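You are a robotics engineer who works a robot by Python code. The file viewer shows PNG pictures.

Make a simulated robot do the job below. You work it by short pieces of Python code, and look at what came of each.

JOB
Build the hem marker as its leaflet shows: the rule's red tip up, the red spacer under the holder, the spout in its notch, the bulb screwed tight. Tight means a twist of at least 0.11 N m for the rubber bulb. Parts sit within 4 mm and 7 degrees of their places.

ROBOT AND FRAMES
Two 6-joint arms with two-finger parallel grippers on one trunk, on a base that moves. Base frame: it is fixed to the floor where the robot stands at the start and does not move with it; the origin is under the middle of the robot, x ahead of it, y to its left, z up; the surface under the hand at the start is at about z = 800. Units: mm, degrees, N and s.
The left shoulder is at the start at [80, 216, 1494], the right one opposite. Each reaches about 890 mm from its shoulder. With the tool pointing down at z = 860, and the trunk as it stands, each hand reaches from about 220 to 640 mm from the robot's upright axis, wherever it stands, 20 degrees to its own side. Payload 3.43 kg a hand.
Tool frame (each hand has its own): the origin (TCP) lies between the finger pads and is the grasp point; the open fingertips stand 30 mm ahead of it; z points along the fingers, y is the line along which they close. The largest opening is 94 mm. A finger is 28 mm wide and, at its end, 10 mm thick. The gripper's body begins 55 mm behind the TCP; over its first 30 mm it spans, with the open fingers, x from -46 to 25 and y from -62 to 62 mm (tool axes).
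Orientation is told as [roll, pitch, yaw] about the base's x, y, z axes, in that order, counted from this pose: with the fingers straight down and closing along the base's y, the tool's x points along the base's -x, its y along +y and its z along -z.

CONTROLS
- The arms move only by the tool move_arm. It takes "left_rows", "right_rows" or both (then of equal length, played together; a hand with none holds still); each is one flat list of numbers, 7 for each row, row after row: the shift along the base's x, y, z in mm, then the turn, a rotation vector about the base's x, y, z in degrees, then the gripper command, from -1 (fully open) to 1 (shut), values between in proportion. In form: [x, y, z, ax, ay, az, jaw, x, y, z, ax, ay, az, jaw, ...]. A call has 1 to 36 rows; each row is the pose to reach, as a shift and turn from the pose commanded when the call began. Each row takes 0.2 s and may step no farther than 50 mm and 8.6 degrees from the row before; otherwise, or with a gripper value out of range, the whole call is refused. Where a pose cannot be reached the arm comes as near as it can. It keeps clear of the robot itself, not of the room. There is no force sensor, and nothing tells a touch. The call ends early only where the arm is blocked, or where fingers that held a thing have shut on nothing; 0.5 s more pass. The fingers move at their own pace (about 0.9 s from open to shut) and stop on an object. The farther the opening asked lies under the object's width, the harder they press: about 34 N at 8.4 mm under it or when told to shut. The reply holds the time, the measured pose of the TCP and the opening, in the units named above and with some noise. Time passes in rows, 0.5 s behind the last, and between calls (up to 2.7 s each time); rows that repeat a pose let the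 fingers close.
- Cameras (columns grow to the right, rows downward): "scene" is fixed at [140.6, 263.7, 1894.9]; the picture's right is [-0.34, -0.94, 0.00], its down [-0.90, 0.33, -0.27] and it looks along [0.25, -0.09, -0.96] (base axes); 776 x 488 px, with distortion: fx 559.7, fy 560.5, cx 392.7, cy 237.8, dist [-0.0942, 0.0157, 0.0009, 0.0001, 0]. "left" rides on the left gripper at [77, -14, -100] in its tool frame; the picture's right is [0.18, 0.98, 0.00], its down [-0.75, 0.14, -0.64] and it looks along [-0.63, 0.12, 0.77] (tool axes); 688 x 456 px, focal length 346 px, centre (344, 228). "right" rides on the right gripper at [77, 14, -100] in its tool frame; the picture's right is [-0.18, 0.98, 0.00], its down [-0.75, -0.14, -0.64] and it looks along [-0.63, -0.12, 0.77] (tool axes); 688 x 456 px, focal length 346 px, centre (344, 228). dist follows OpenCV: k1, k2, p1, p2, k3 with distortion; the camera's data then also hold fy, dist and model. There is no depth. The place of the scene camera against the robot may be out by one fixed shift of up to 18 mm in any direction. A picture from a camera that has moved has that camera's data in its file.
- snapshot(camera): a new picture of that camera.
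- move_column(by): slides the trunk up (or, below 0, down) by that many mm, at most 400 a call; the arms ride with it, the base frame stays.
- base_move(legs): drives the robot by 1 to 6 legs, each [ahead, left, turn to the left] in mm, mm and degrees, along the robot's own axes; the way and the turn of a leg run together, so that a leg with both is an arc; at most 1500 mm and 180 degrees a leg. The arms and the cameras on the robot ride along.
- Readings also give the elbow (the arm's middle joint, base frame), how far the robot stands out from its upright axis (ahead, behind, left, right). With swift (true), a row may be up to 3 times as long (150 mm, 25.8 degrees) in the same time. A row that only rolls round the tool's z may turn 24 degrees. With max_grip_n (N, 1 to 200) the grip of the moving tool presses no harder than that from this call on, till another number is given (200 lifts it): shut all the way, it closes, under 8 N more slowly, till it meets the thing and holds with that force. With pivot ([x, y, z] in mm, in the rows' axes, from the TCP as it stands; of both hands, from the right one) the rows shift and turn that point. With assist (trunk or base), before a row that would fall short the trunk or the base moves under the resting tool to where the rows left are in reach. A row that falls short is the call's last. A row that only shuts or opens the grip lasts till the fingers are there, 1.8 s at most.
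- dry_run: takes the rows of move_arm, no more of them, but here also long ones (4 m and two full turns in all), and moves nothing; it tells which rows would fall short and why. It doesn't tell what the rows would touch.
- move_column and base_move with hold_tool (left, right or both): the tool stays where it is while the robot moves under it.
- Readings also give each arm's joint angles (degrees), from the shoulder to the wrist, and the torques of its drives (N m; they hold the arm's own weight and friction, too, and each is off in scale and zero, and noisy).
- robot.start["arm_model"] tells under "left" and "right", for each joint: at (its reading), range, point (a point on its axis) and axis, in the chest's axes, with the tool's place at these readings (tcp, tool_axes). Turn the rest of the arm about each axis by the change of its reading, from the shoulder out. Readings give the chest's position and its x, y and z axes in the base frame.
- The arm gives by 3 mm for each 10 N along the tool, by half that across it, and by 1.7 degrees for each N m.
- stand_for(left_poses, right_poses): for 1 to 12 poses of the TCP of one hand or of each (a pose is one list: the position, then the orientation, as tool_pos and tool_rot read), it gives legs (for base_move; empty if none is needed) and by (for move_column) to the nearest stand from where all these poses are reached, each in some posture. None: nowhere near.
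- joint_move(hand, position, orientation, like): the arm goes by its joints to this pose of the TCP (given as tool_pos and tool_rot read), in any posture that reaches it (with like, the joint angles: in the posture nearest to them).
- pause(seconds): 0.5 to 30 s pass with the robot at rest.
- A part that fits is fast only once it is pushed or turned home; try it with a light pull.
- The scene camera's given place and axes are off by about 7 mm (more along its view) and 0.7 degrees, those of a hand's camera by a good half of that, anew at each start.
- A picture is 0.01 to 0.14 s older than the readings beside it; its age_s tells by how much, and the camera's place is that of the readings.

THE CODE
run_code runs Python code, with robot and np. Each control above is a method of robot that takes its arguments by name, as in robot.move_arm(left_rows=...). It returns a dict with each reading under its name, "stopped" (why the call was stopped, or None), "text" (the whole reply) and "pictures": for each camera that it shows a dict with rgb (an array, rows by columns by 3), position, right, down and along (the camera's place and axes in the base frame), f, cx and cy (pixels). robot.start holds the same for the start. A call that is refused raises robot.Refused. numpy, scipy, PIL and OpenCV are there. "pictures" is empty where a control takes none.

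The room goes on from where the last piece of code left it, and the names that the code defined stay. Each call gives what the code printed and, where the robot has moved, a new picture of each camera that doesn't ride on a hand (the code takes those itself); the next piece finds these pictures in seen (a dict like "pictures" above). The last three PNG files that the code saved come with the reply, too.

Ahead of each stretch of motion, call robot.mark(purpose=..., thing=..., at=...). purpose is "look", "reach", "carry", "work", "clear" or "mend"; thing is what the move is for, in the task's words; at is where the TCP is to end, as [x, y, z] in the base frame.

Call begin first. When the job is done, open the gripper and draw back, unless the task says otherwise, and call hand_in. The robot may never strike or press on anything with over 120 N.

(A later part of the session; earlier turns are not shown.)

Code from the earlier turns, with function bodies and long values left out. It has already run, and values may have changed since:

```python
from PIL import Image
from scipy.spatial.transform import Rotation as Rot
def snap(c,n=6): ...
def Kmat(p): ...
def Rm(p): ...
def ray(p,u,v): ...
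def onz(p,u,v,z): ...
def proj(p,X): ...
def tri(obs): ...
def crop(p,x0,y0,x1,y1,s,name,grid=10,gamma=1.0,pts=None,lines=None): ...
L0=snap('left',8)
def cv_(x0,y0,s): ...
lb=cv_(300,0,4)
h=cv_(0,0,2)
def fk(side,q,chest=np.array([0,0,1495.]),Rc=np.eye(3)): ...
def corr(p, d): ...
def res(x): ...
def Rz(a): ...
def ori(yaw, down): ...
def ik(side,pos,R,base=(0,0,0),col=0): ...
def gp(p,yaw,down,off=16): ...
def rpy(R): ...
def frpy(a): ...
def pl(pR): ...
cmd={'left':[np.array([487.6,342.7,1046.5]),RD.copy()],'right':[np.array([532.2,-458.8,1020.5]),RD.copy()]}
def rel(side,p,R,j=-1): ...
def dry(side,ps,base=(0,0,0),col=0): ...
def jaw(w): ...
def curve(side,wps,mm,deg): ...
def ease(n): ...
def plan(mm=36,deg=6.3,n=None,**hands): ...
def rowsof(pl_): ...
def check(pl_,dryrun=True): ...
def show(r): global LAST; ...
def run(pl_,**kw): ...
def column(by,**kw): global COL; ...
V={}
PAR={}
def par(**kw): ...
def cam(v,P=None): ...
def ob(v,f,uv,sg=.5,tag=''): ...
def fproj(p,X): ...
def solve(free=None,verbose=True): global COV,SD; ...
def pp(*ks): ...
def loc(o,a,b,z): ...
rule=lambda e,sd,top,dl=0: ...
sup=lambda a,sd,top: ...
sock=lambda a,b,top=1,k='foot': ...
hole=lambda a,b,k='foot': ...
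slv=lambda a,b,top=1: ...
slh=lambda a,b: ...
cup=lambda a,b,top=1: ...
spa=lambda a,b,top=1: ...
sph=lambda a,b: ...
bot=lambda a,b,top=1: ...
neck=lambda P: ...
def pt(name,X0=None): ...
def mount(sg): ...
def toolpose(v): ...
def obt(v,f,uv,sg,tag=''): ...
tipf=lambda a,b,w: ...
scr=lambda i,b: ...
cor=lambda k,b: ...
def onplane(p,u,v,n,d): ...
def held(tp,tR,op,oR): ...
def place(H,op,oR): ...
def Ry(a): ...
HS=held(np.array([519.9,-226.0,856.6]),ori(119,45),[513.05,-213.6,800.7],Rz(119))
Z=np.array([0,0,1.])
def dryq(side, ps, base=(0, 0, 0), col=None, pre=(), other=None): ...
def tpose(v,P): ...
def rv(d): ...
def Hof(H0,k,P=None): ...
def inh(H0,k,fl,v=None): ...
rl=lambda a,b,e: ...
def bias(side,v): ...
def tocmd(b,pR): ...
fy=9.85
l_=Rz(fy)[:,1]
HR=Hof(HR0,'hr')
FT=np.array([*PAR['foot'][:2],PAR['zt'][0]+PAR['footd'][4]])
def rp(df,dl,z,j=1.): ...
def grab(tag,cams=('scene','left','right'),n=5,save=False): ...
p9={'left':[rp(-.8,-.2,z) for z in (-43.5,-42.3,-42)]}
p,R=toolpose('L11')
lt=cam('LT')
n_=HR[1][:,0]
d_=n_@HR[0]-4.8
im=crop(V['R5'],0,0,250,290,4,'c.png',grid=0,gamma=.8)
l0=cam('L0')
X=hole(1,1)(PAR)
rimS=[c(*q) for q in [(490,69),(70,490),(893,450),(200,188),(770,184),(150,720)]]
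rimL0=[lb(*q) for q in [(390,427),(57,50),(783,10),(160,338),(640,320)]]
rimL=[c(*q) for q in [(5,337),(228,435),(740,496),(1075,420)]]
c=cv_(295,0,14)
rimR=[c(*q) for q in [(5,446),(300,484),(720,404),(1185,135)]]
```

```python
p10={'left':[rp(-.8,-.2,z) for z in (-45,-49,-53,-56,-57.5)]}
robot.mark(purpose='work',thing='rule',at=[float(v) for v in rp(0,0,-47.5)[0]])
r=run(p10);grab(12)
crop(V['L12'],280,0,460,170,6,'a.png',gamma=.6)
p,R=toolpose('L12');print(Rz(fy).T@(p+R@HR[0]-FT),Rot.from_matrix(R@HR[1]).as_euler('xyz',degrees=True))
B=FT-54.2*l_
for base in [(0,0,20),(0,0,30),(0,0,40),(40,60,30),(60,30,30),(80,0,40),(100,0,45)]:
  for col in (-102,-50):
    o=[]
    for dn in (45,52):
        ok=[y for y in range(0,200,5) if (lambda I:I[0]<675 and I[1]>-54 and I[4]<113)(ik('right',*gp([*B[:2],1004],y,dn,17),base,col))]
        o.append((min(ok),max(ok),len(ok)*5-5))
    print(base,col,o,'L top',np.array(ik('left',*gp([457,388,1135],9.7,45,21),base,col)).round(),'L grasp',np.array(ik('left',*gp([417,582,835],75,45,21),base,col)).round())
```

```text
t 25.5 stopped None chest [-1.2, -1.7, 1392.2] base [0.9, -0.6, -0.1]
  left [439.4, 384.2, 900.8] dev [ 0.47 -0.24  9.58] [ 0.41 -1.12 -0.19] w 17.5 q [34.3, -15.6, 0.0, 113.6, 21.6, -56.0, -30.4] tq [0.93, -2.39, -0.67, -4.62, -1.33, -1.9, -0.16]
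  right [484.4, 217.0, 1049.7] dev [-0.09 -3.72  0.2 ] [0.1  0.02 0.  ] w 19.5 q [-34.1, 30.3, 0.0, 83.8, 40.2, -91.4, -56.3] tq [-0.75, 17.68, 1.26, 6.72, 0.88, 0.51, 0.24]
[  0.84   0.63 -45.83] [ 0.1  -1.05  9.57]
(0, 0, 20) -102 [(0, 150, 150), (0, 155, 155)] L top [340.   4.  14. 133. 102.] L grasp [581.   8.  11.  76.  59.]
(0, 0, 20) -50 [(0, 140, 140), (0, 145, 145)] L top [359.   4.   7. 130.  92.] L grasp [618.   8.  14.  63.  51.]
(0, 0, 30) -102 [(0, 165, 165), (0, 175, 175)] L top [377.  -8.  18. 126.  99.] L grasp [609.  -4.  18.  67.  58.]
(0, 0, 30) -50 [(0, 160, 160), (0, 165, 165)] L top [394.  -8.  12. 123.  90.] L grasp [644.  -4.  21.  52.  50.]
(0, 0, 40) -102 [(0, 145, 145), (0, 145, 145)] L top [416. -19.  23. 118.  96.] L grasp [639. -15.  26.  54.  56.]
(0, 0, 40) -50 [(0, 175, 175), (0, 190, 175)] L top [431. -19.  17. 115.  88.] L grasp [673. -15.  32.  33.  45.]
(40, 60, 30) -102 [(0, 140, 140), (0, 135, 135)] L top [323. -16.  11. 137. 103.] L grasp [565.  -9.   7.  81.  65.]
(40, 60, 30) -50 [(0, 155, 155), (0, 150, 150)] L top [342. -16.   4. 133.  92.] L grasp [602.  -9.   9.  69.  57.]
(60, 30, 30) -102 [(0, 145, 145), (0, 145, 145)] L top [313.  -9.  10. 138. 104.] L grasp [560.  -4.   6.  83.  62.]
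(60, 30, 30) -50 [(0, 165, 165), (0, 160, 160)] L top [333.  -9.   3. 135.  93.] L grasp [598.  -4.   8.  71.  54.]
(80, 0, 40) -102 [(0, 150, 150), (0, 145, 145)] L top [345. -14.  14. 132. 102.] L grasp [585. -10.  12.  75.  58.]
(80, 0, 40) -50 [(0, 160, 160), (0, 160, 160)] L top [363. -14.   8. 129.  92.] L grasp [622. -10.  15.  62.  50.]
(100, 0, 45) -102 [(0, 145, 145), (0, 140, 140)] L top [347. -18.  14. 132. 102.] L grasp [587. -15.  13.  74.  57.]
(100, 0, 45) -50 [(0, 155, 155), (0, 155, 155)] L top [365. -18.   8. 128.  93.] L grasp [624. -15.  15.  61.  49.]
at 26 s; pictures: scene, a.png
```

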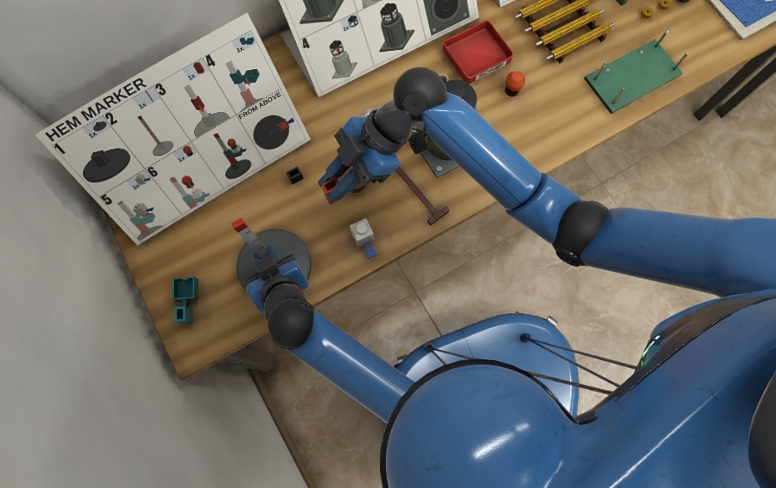

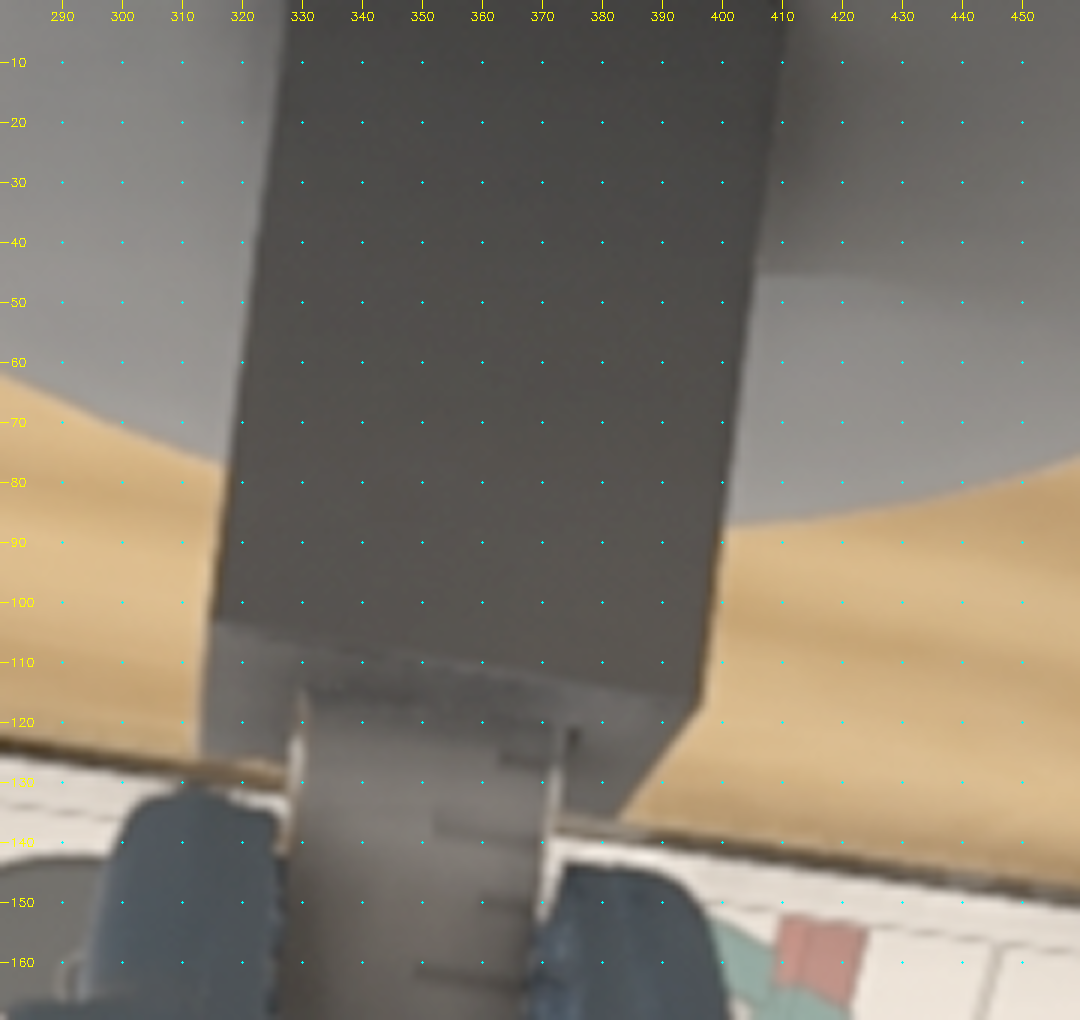

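```python
HO=np.array([416.65,581.9,800.5]);hy=74.7;hf=Rz(hy)[:,0]
gH=(HO-11.3*hf+57.5*Z,ori(hy,45));preH=(gH[0]-28*hf+22*Z,gH[1])
p11={'left':[rp(-.8,-.2,-50),rp(-.8,-.2,-46.5),rp(-.8,-.2,-46.5,jaw(50))]}
robot.mark(purpose='clear',thing='rule',at=[405.,381.,925.])
r=run(p11)
p12=plan(left=[([405,381,925],ori(12,58),jaw(52)),([378,450,912],ori(45,53)),(*preH,jaw(54))])
check(p12)
def handpts(w,sg=1):
    Pn=[]
    def box(x0,x1,y0,y1,z0,z1):
        g=lambda a,b:np.linspace(a,b,max(2,int(abs(b-a)/4)+1))
        X=np.array(np.meshgrid(g(x0,x1),g(y0,y1),g(z0,z1))).reshape(3,-1).T
        Pn.append(X[(X[:,0]==x0)|(X[:,0]==x1)|(X[:,1]==y0)|(X[:,1]==y1)|(X[:,2]==z0)|(X[:,2]==z1)])
    for s in (1,-1):
        box(-14,14,s*w/2,s*(w/2+10.5),5,30);box(-14,14,s*w/2,s*(w/2+17),-55,6)
    box(-25,25,-50,50,-115,-55);box(-46,25,-16,16,-100,-55);box(-42,42,-42,42,-245,-115);box(60,115,-14*sg-20,-14*sg+20,-140,-88)
    return np.vstack(Pn)
def boxdist(X,o,R,half): return np.linalg.norm(np.maximum(np.abs((X-o)@R)-half,0),axis=1).min()
def ruledist(p,R,j,sg=1,wmin=0): return boxdist(p+handpts(max(wmin,47*(1-j)),sg)@R.T,np.array([*FT[:2],954]),Rz(fy),[5,9,140])
print([int(ruledist(*w)) for w in p12['left']])
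print([int(boxdist(p+handpts(54)@R.T,np.array([*FT[:2],831]),Rz(fy),[12.5,16.5,31])) for p,R,j in p12['left']])
```

```text
t 26.8 stopped None chest [1.2, 0.7, 1391.2] base [0.9, -0.7, -0.1]
  left [437.4, 383.2, 902.0] dev [-1.53 -1.24 -0.22] [-0.05  0.03  0.02] w 50.3 q [33.9, -15.6, 0.0, 114.4, 20.6, -57.4, -29.1] tq [0.36, 5.14, -0.37, 4.99, 0.2, 0.71, -0.05]
  right [486.0, 219.7, 1049.8] dev [ 1.51 -1.02  0.3 ] [-0.01  0.07 -0.13] w 19.5 q [-34.1, 30.4, 0.0, 83.9, 40.2, -91.5, -56.3] tq [-0.3, 17.43, 1.2, 6.64, 0.79, 0.45, 0.17]
left 15 rows step 21.9 7.7 D 389.0 504.0 j1 33.0 35.0 bend [61 68 77 78 77 74 71 69 68 66 65 64 63 63 63]
left hand would fall short: row 6, 7, 8, 9, 10 (row 6: the arm would meet the robot's body; short by 3.0 mm and 2.0 degrees; another posture of the arm reaches the last pose; with assist the robot looks for a place from which the rows are in reach)
[15, 16, 20, 24, 25, 24, 26, 36, 47, 51, 54, 52, 44, 43, 39]
[15, 25, 40, 45, 46, 44, 41, 40, 47, 56, 66, 72, 61, 45, 39]
at 27 s; pictures: scene
```

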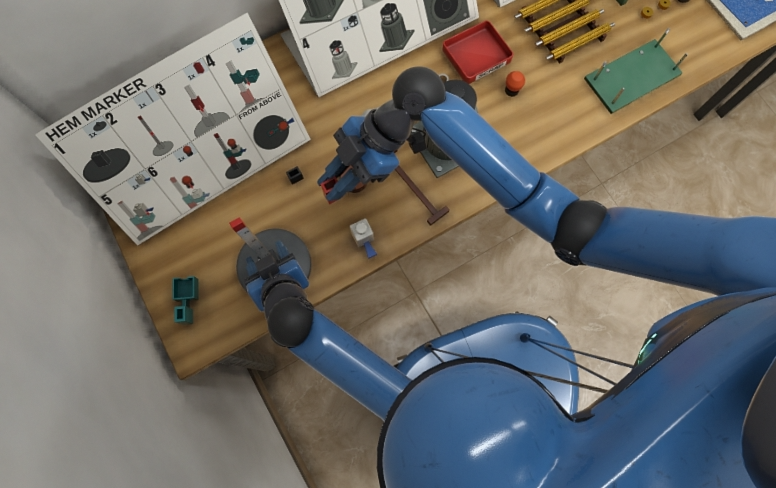

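```python
p12=plan(n=16,left=[([406,381,927],ori(13,60),jaw(52)),([387,452,912],ori(47,56)),(*preH,jaw(54))])
check(p12);d=[int(ruledist(*w)) for w in p12['left']];print(d)
def ok(p): return robot.dry_run(**rowsof(p))['text'].startswith('every')
if ok(p12) and min(d)>=12:
    robot.mark(purpose='reach',thing='holder',at=[float(v) for v in gH[0]])
    r=run(p12);grab(13,save=True)
```

```text
left 16 rows step 20.7 7.3 D 391.0 504.0 j1 32.0 34.0 bend [60 67 77 81 81 79 77 75 74 72 71 69 66 65 63 63]
every row is in reach
[15, 16, 17, 22, 22, 20, 17, 22, 32, 38, 44, 48, 46, 42, 42, 39]
t 30.3 stopped None chest [1.2, 0.7, 1391.3] base [1.0, -0.6, -0.1]
  left [406.2, 544.9, 879.9] dev [-0.08  0.91 -0.1 ] [ 0.19 -0.05 -0.3 ] w 53.3 q [33.3, -2.3, 0.0, 98.2, -31.7, -62.7, 47.4] tq [0.17, 8.69, -0.76, 5.48, -0.67, 0.58, -0.12]
  right [486.0, 219.7, 1049.6] dev [ 1.51 -1.02  0.1 ] [-0.01  0.07 -0.13] w 19.5 q [-34.1, 30.3, 0.0, 83.9, 40.2, -91.5, -56.3] tq [-0.93, 18.06, 1.12, 6.67, 0.87, 0.46, 0.16]
at 30 s; pictures: scene, scene.png, left.png, right.png
```

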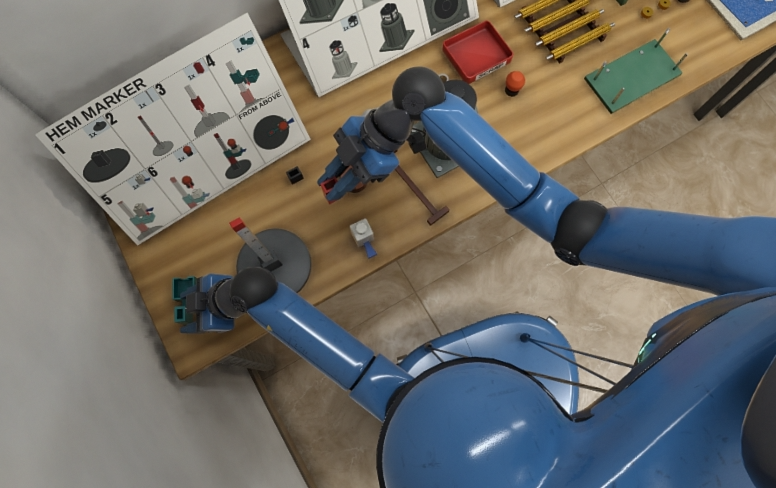

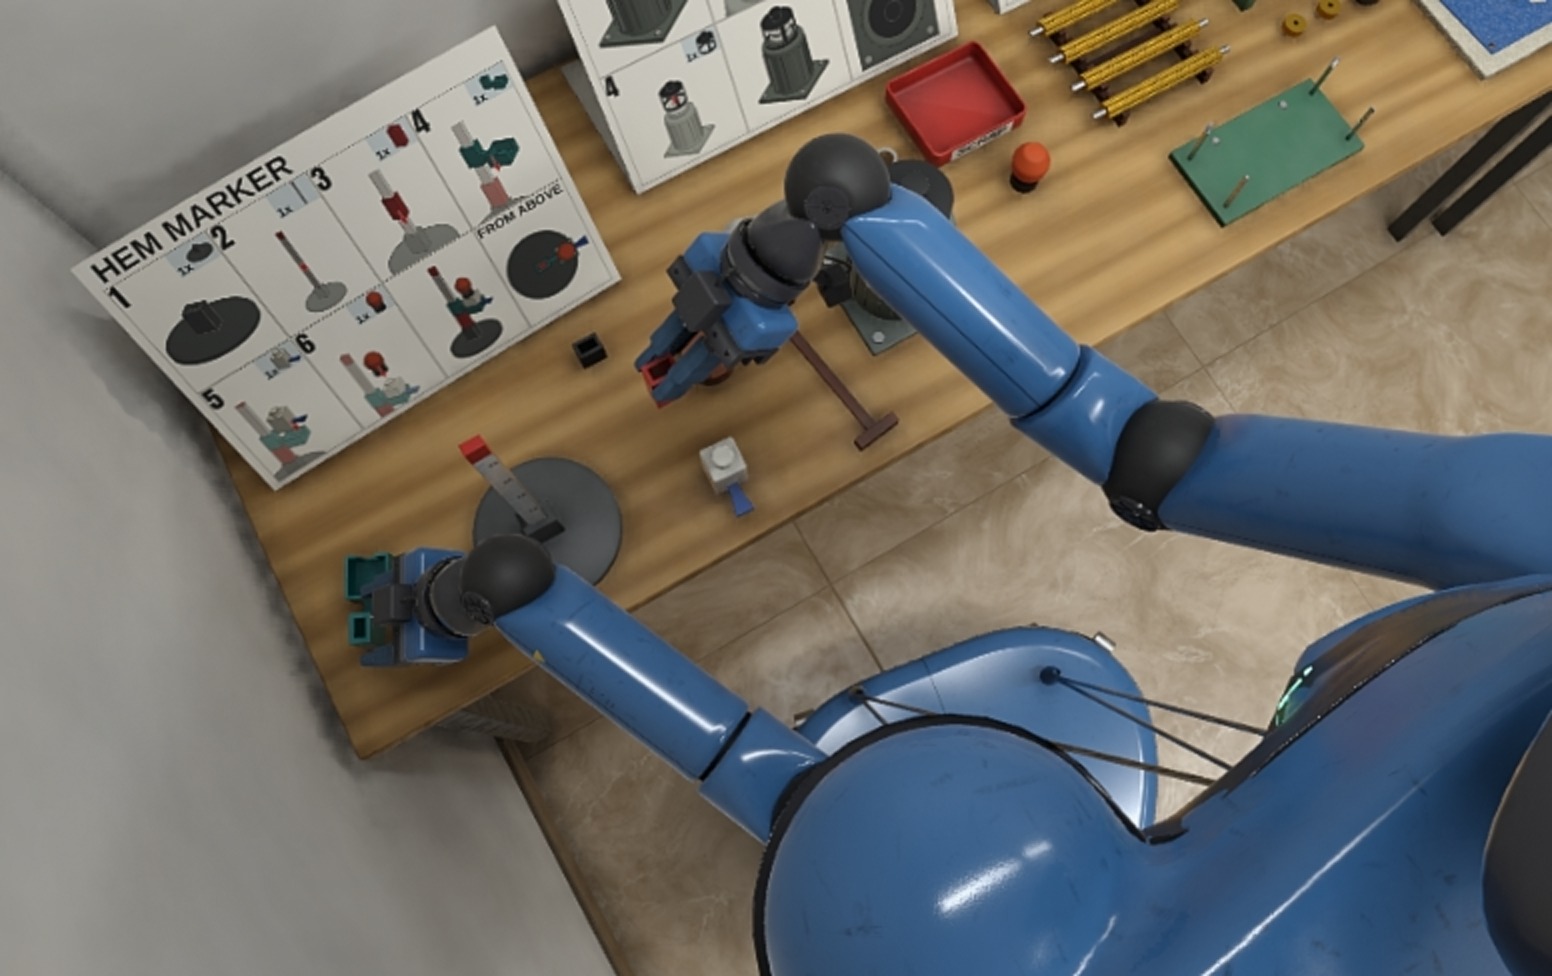

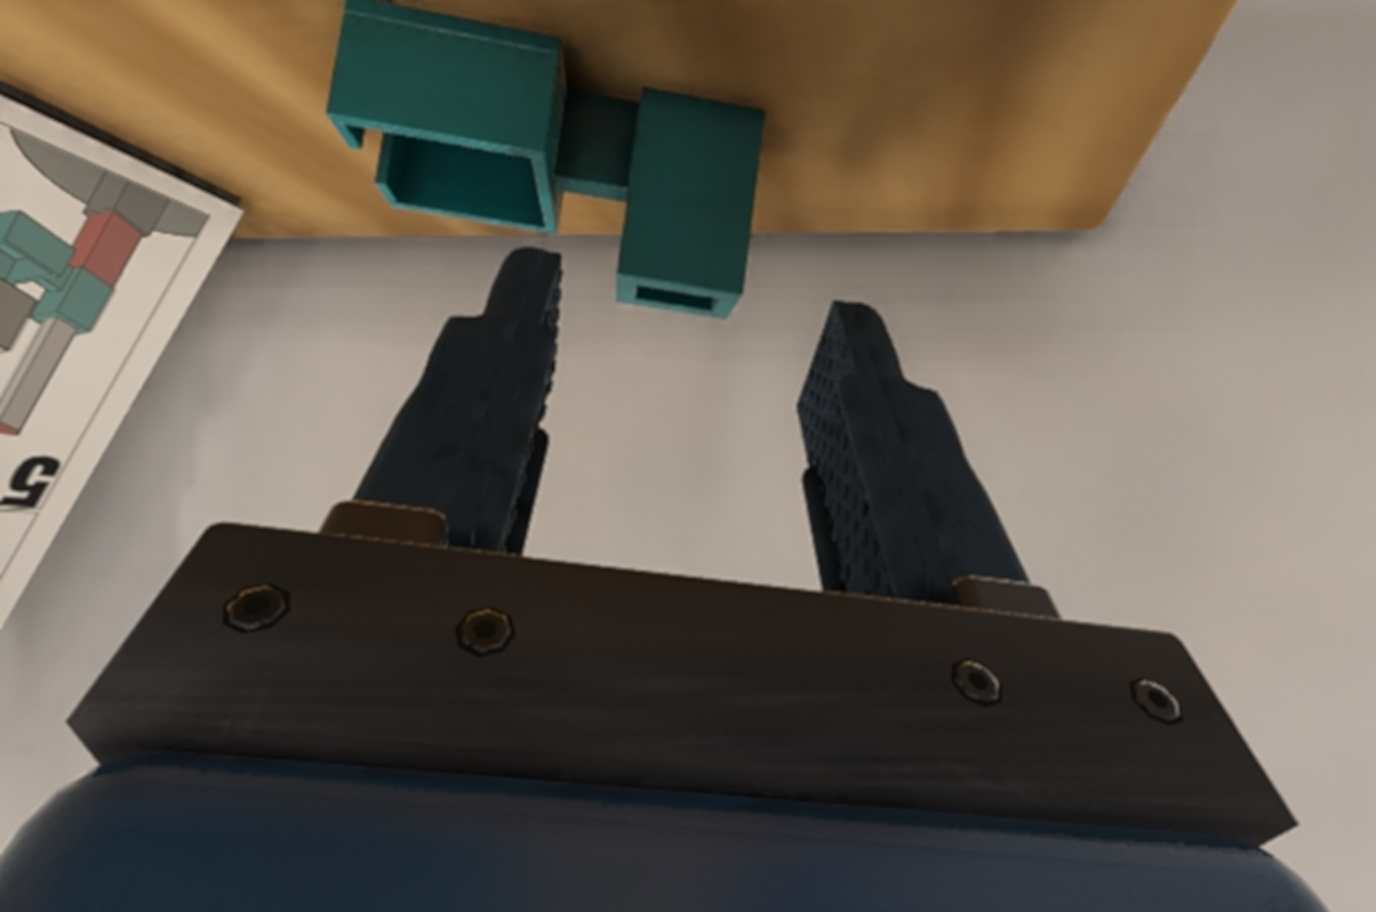

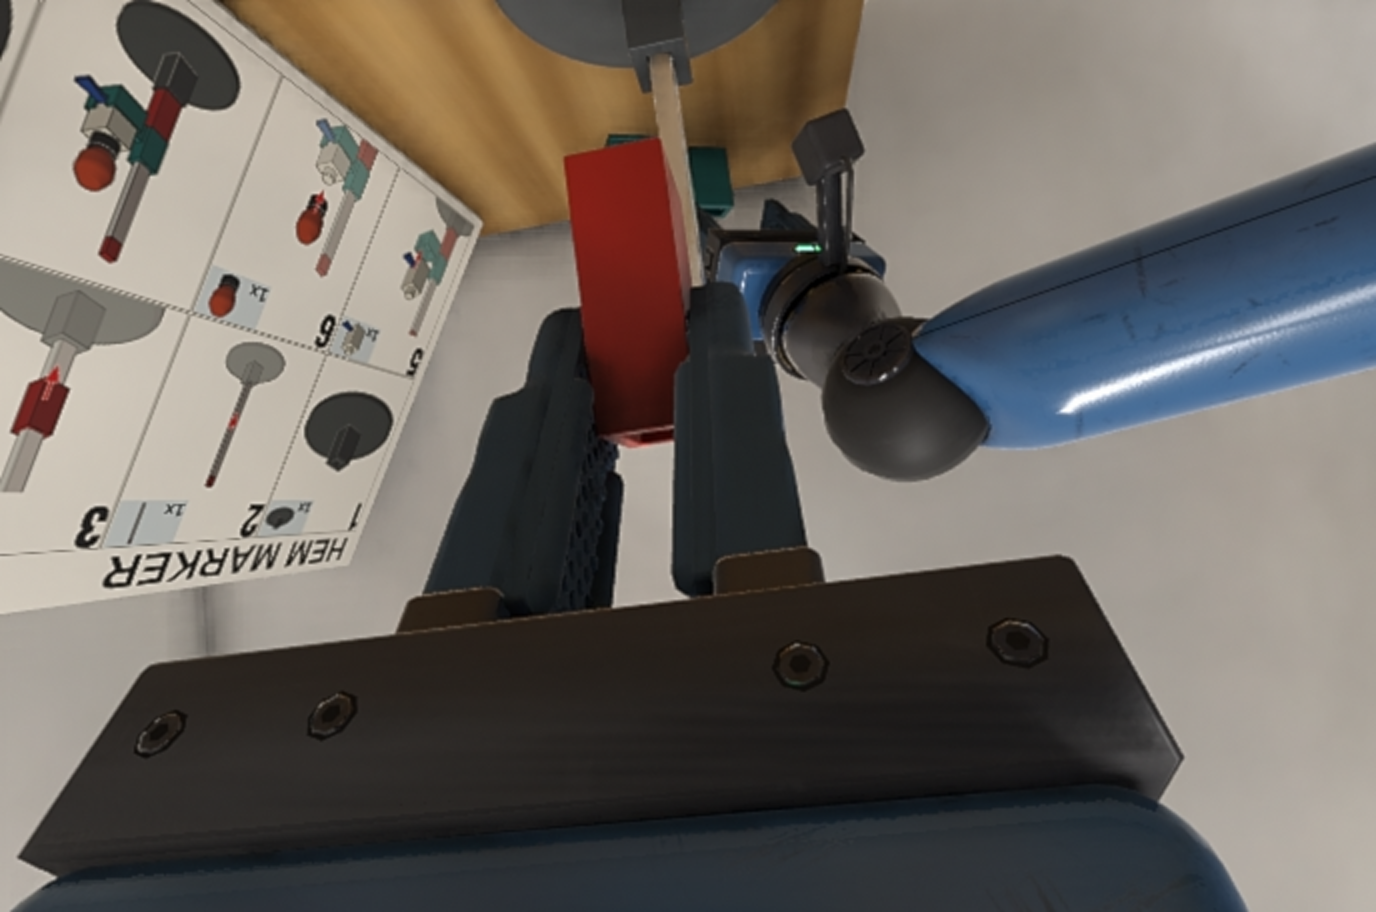

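```python
crop(V['L13'],150,0,400,170,6,'a.png',gamma=.55)
crop(V['S13'],220,205,290,275,14,'b.png',gamma=.7)
crop(V['S13'],305,160,360,210,16,'c.png',gamma=.7,grid=5)
```

```text
at 30 s; pictures: a.png, b.png, c.png
```

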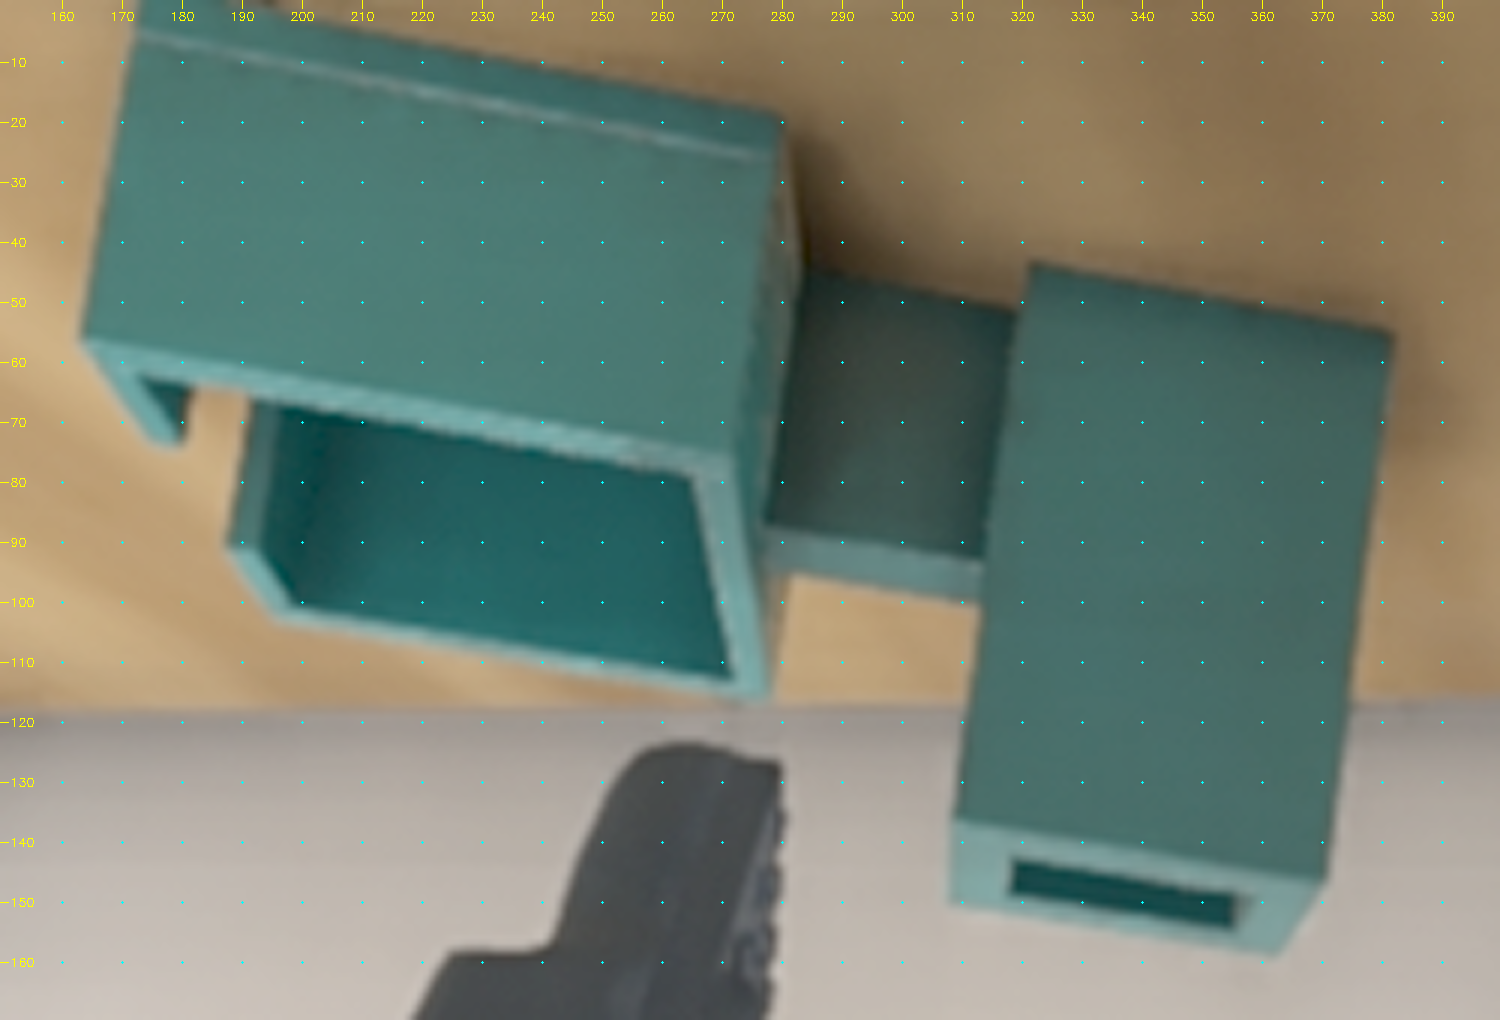

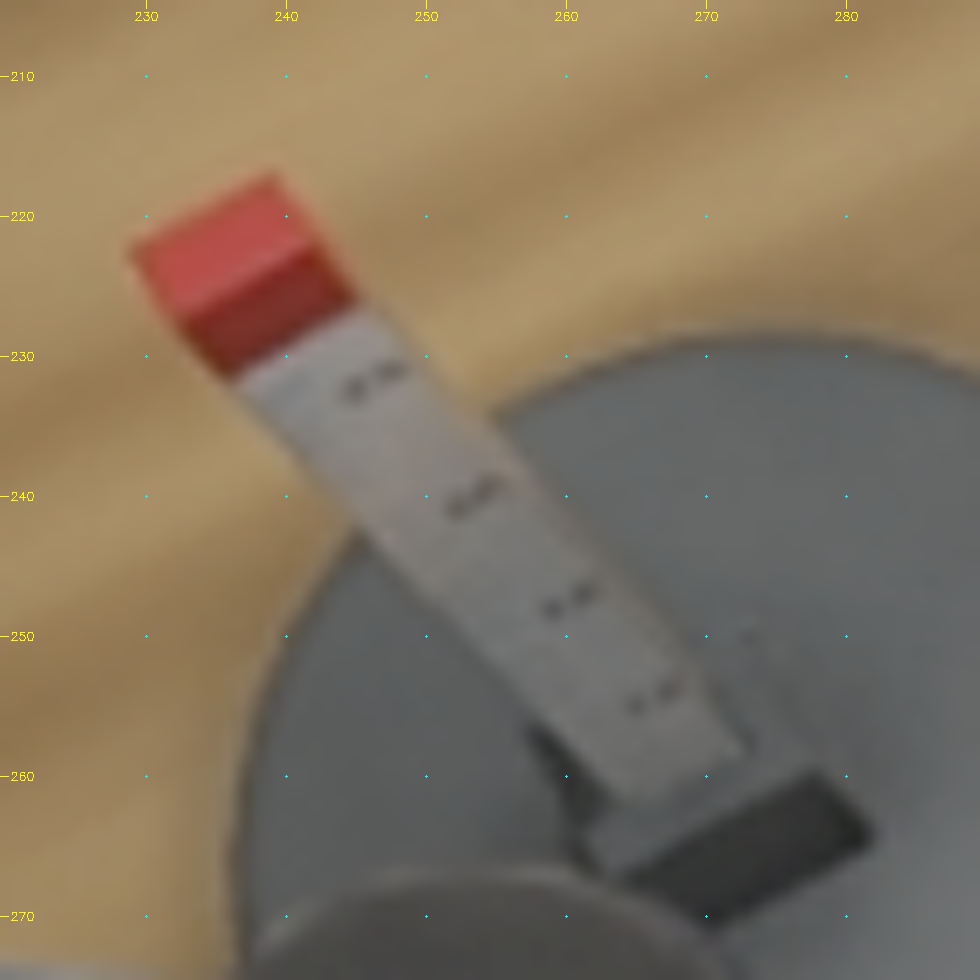

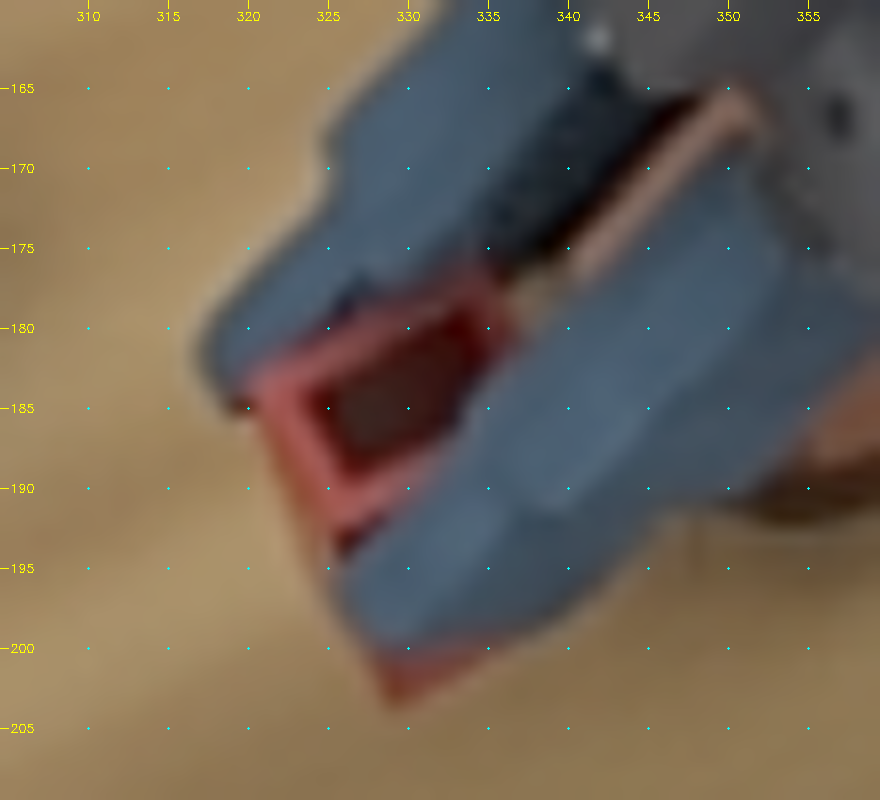

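```python
import time
c=cv_(150,0,6)
par(cupi=(37,3))
cupi=lambda a,b:(lambda P:loc(P['hold'],P['holdd'][5]+a*P['cupi'][0]/2,b*P['cupi'][0]/2,P['zt'][0]+P['holdd'][7]))
for f,q in [(cup(-1,-1,0),(783,111)),(cup(-1,-1),(733,457)),(cup(1,-1),(79,337)),(cup(1,1),(275,622)),(cup(-1,1),(771,704)),(cupi(-1,-1),(691,479)),(cupi(-1,1),(738,682)),(cupi(1,1),(295,604)),(cupi(1,-1),(133,372)),(slv(1,-1,0),(1030,259)),(slv(-1,-1,0),(1397,332)),(slv(1,-1),(952,817)),(slv(-1,-1),(1328,881)),(slv(1,1),(947,906)),(slv(-1,1),(1279,958)),(slh(1,-1),(1011,856)),(slh(1,1),(1008,894)),(slh(-1,1),(1238,932)),(slh(-1,-1),(1255,897))]: ob('L13',f,c(*q),.4,str(q))
ob('L13',pt('leafL'),h(244,209),.8)
t0=time.time();solve();print(time.time()-t0);pp('zt','hold','holdd','cupi','foot','footd','ruled','cL','cR');print(bias('left','L13')[0])
```

```text
cost 114.9071281336638 n 230
S0 rms 0.28 []
L0 rms 0.36 []
R0 rms 0.21 []
L1 rms 0.27 []
R1 rms 0.34 []
LT rms 0.47 []
RT rms 0.35 []
L2 rms 0.19 []
R2 rms 0.30 []
L5 rms 0.44 []
R5 rms 0.26 []
S5 rms 0.27 []
L6 rms 0.33 []
R6 rms 0.22 []
S6 rms 0.25 []
L7 rms 0.15 []
R7 rms 0.21 []
L13 rms 0.42 [('(691, 479)', [0.4, -1.3])]
4.723206043243408
zt [801.07] +- [0.44]
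hold [418.11 580.32 -15.3 ] +- [0.43 0.57 0.16]
holdd [28.5  20.75 19.12 10.29 44.02 53.6  42.72 25.19] +- [0.18 0.37 0.21 0.42 0.2  0.18 0.17 0.18]
cupi [37.16] +- [0.25]
foot [457.52 387.53   9.58] +- [0.32 0.3  0.21]
footd [24.2  32.24 10.71 18.35 61.22 14.14] +- [0.16 0.16 0.2  0.2  0.45 1.79]
ruled [278.23  17.69   9.66  13.28] +- [0.62 0.2  0.2  0.41]
cL [ 0.12  2.31  3.43 -0.3  -0.1   0.27] +- [0.18 0.44 0.41 0.11 0.08 0.05]
cR [ 7.06 -1.51  1.54 -0.58  0.11  0.16] +- [0.25 0.42 0.43 0.08 0.09 0.08]
[-1.   -0.99 -0.97]
at 30 s; pictures: none, as the robot has not moved
```

```python
HO=np.array([*PAR['hold'][:2],PAR['zt'][0]])
gH=(HO-11.0*hf+58*Z+[.8,.6,.9],ori(hy,45))
p13=plan(n=5,left=[(*gH,jaw(40))]);p13['left']=[(p,R,jaw(40)) for p,R,j in p13['left']]+[(*gH,1.)]
robot.mark(purpose='reach',thing='holder',at=[float(v) for v in gH[0]])
r=run(p13);grab(14)
crop(V['L14'],110,0,450,260,4,'a.png',gamma=.55)
```

```text
t 32.3 stopped None chest [1.1, 0.6, 1391.3] base [1.0, -0.6, -0.1]
  left [414.7, 573.2, 860.6] dev [-1.3   2.89  0.63] [ 0.12  0.04 -0.23] w 28.9 q [36.0, 1.7, 0.0, 90.2, -31.4, -58.0, 47.2] tq [0.4, 9.99, -0.63, 4.91, -0.62, 0.63, -0.11]
  right [485.9, 219.7, 1049.7] dev [ 1.41 -1.02  0.2 ] [-0.01  0.07 -0.13] w 19.5 q [-34.1, 30.4, 0.0, 83.9, 40.2, -91.5, -56.3] tq [-0.21, 17.33, 0.85, 7.0, 0.88, 0.43, 0.25]
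at 32 s; pictures: scene, a.png
```

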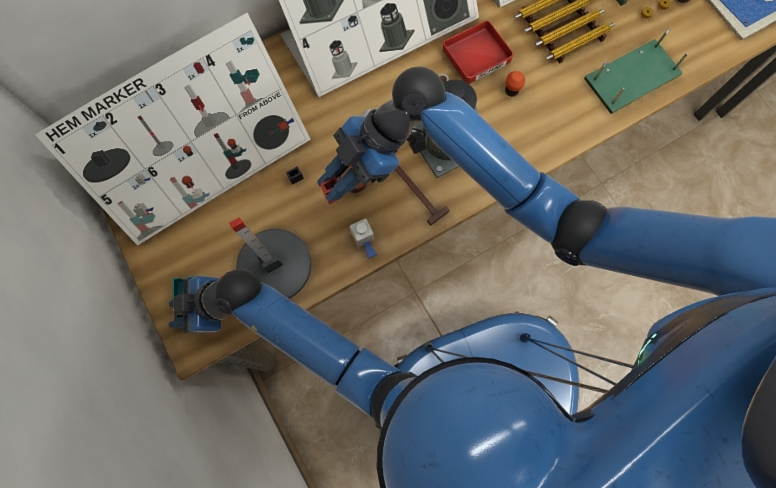

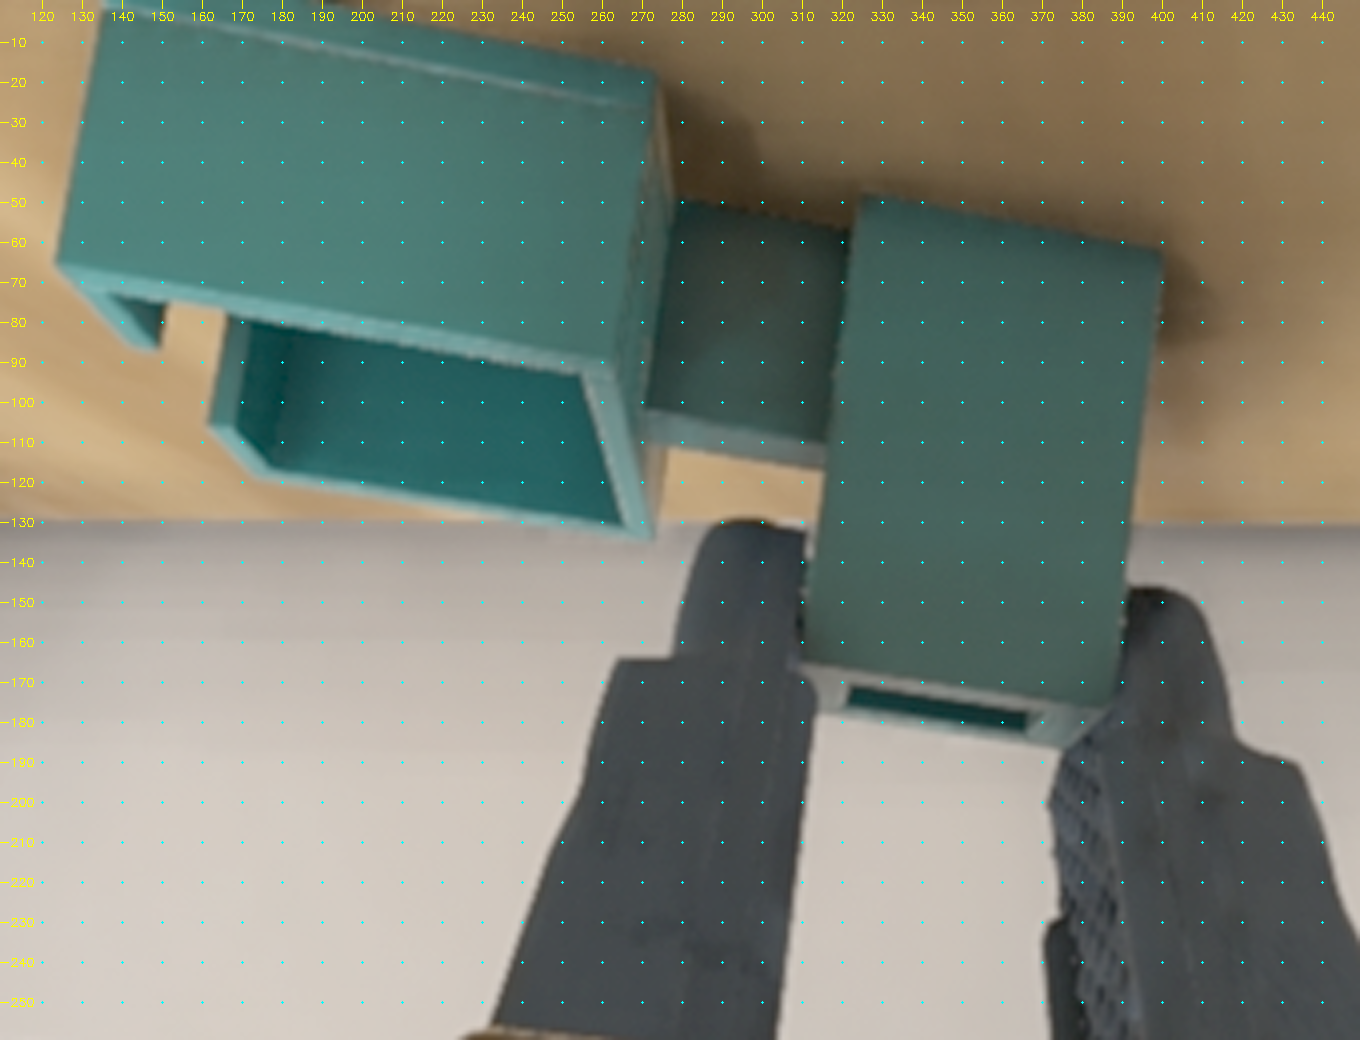

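```python
p,R=toolpose('L14');p=(p+V['L14']['meas'][0]+cmd['left'][0])/3
HH0=held(p,cmd['left'][1],HO,Rz(hy));HH0[0][1]=0;print(HH0)
HS0=HS
c=cv_(220,205,14);s13=cam('S13')
FT=np.array([*PAR['foot'][:2],PAR['zt'][0]+PAR['footd'][4]]);fy=9.65;f_=Rz(fy)[:,0];l_=Rz(fy)[:,1]
ZT=FT[2]-47.3+PAR['ruled'][0]
tp=np.array([onz(s13,*c(*q),ZT) for q in [(127,249),(274,170),(319,245),(173,322)]]);print(tp,tp.mean(0),FT)
TOP=tp.mean(0)
wL=place(HH0,TOP-70*f_+90*l_-48*Z,Rz(fy));wR=place(HS0,TOP-38*l_+10*Z,Rz(fy+90))
p14=plan(n=17,left=[(cmd['left'][0]+[-3,-6,40],ori(72,45)),([378,515,1010],ori(38,45)),wL],right=[wR])
check(p14);print([int(ruledist(*w,1,29)) for w in p14['left']])
cupd=[int(np.linalg.norm((p+R@(HH0[0]+HH0[1]@[0,-54,0]))[:2]-FT[:2])) for p,R,j in p14['left']];print(cupd)
if ok(p14) and min(cupd)>60:
    robot.mark(purpose='carry',thing='red spacer (right hand) and holder (left hand)',at=[float(v) for v in place(HS0,FT,Rz(fy+90))[0]])
    r=run(p14);grab(15,save=True)
```

```text
(array([35.23,  0.  , 48.42]), array([[-0.71,  0.  , -0.71],
       [-0.  ,  1.  ,  0.  ],
       [ 0.71, -0.  , -0.71]]))
[[ 459.9   398.35 1093.21]
 [ 462.85  380.85 1093.21]
 [ 452.98  378.63 1093.21]
 [ 450.23  395.92 1093.21]] [ 456.49  388.44 1093.21] [457.52 387.53 862.28]
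left 17 rows step 21.9 5.6 D 301.0 529.0 j1 36.0 58.0 bend [ 59  61  64  65  66  67  68  70  73  76  80  85  90  95 100 103 104]
right 17 rows step 11.2 0.0 D 557.0 586.0 j1 -45.0 -35.0 bend [91 91 91 91 91 92 92 92 92 92 92 91 91 91 91 91 91]
every row is in reach
[38, 41, 48, 57, 64, 73, 82, 88, 90, 88, 88, 89, 90, 84, 77, 73, 72]
[176, 173, 167, 158, 148, 136, 125, 114, 105, 97, 90, 84, 80, 78, 78, 79, 79]
t 36.3 stopped None chest [1.3, 0.9, 1391.2] base [1.0, -0.6, -0.1]
  left [363.1, 462.2, 1104.9] dev [-0.1  -1.67  0.55] [ 0.12 -0.28 -0.08] w 28.9 q [57.9, -1.1, 0.0, 141.5, 32.9, -103.9, -29.4] tq [0.26, 8.08, -0.5, 3.93, 0.49, 1.2, -0.06]
  right [464.3, 335.9, 1157.9] dev [-0.91 -1.11 -1.21] [-0.01  0.07  0.12] w 19.5 q [-45.0, 46.4, 0.0, 75.2, 35.4, -91.4, -44.2] tq [-0.25, 20.18, 1.65, 6.76, 0.68, 0.59, 0.28]
at 36 s; pictures: scene, scene.png, left.png, right.png
```

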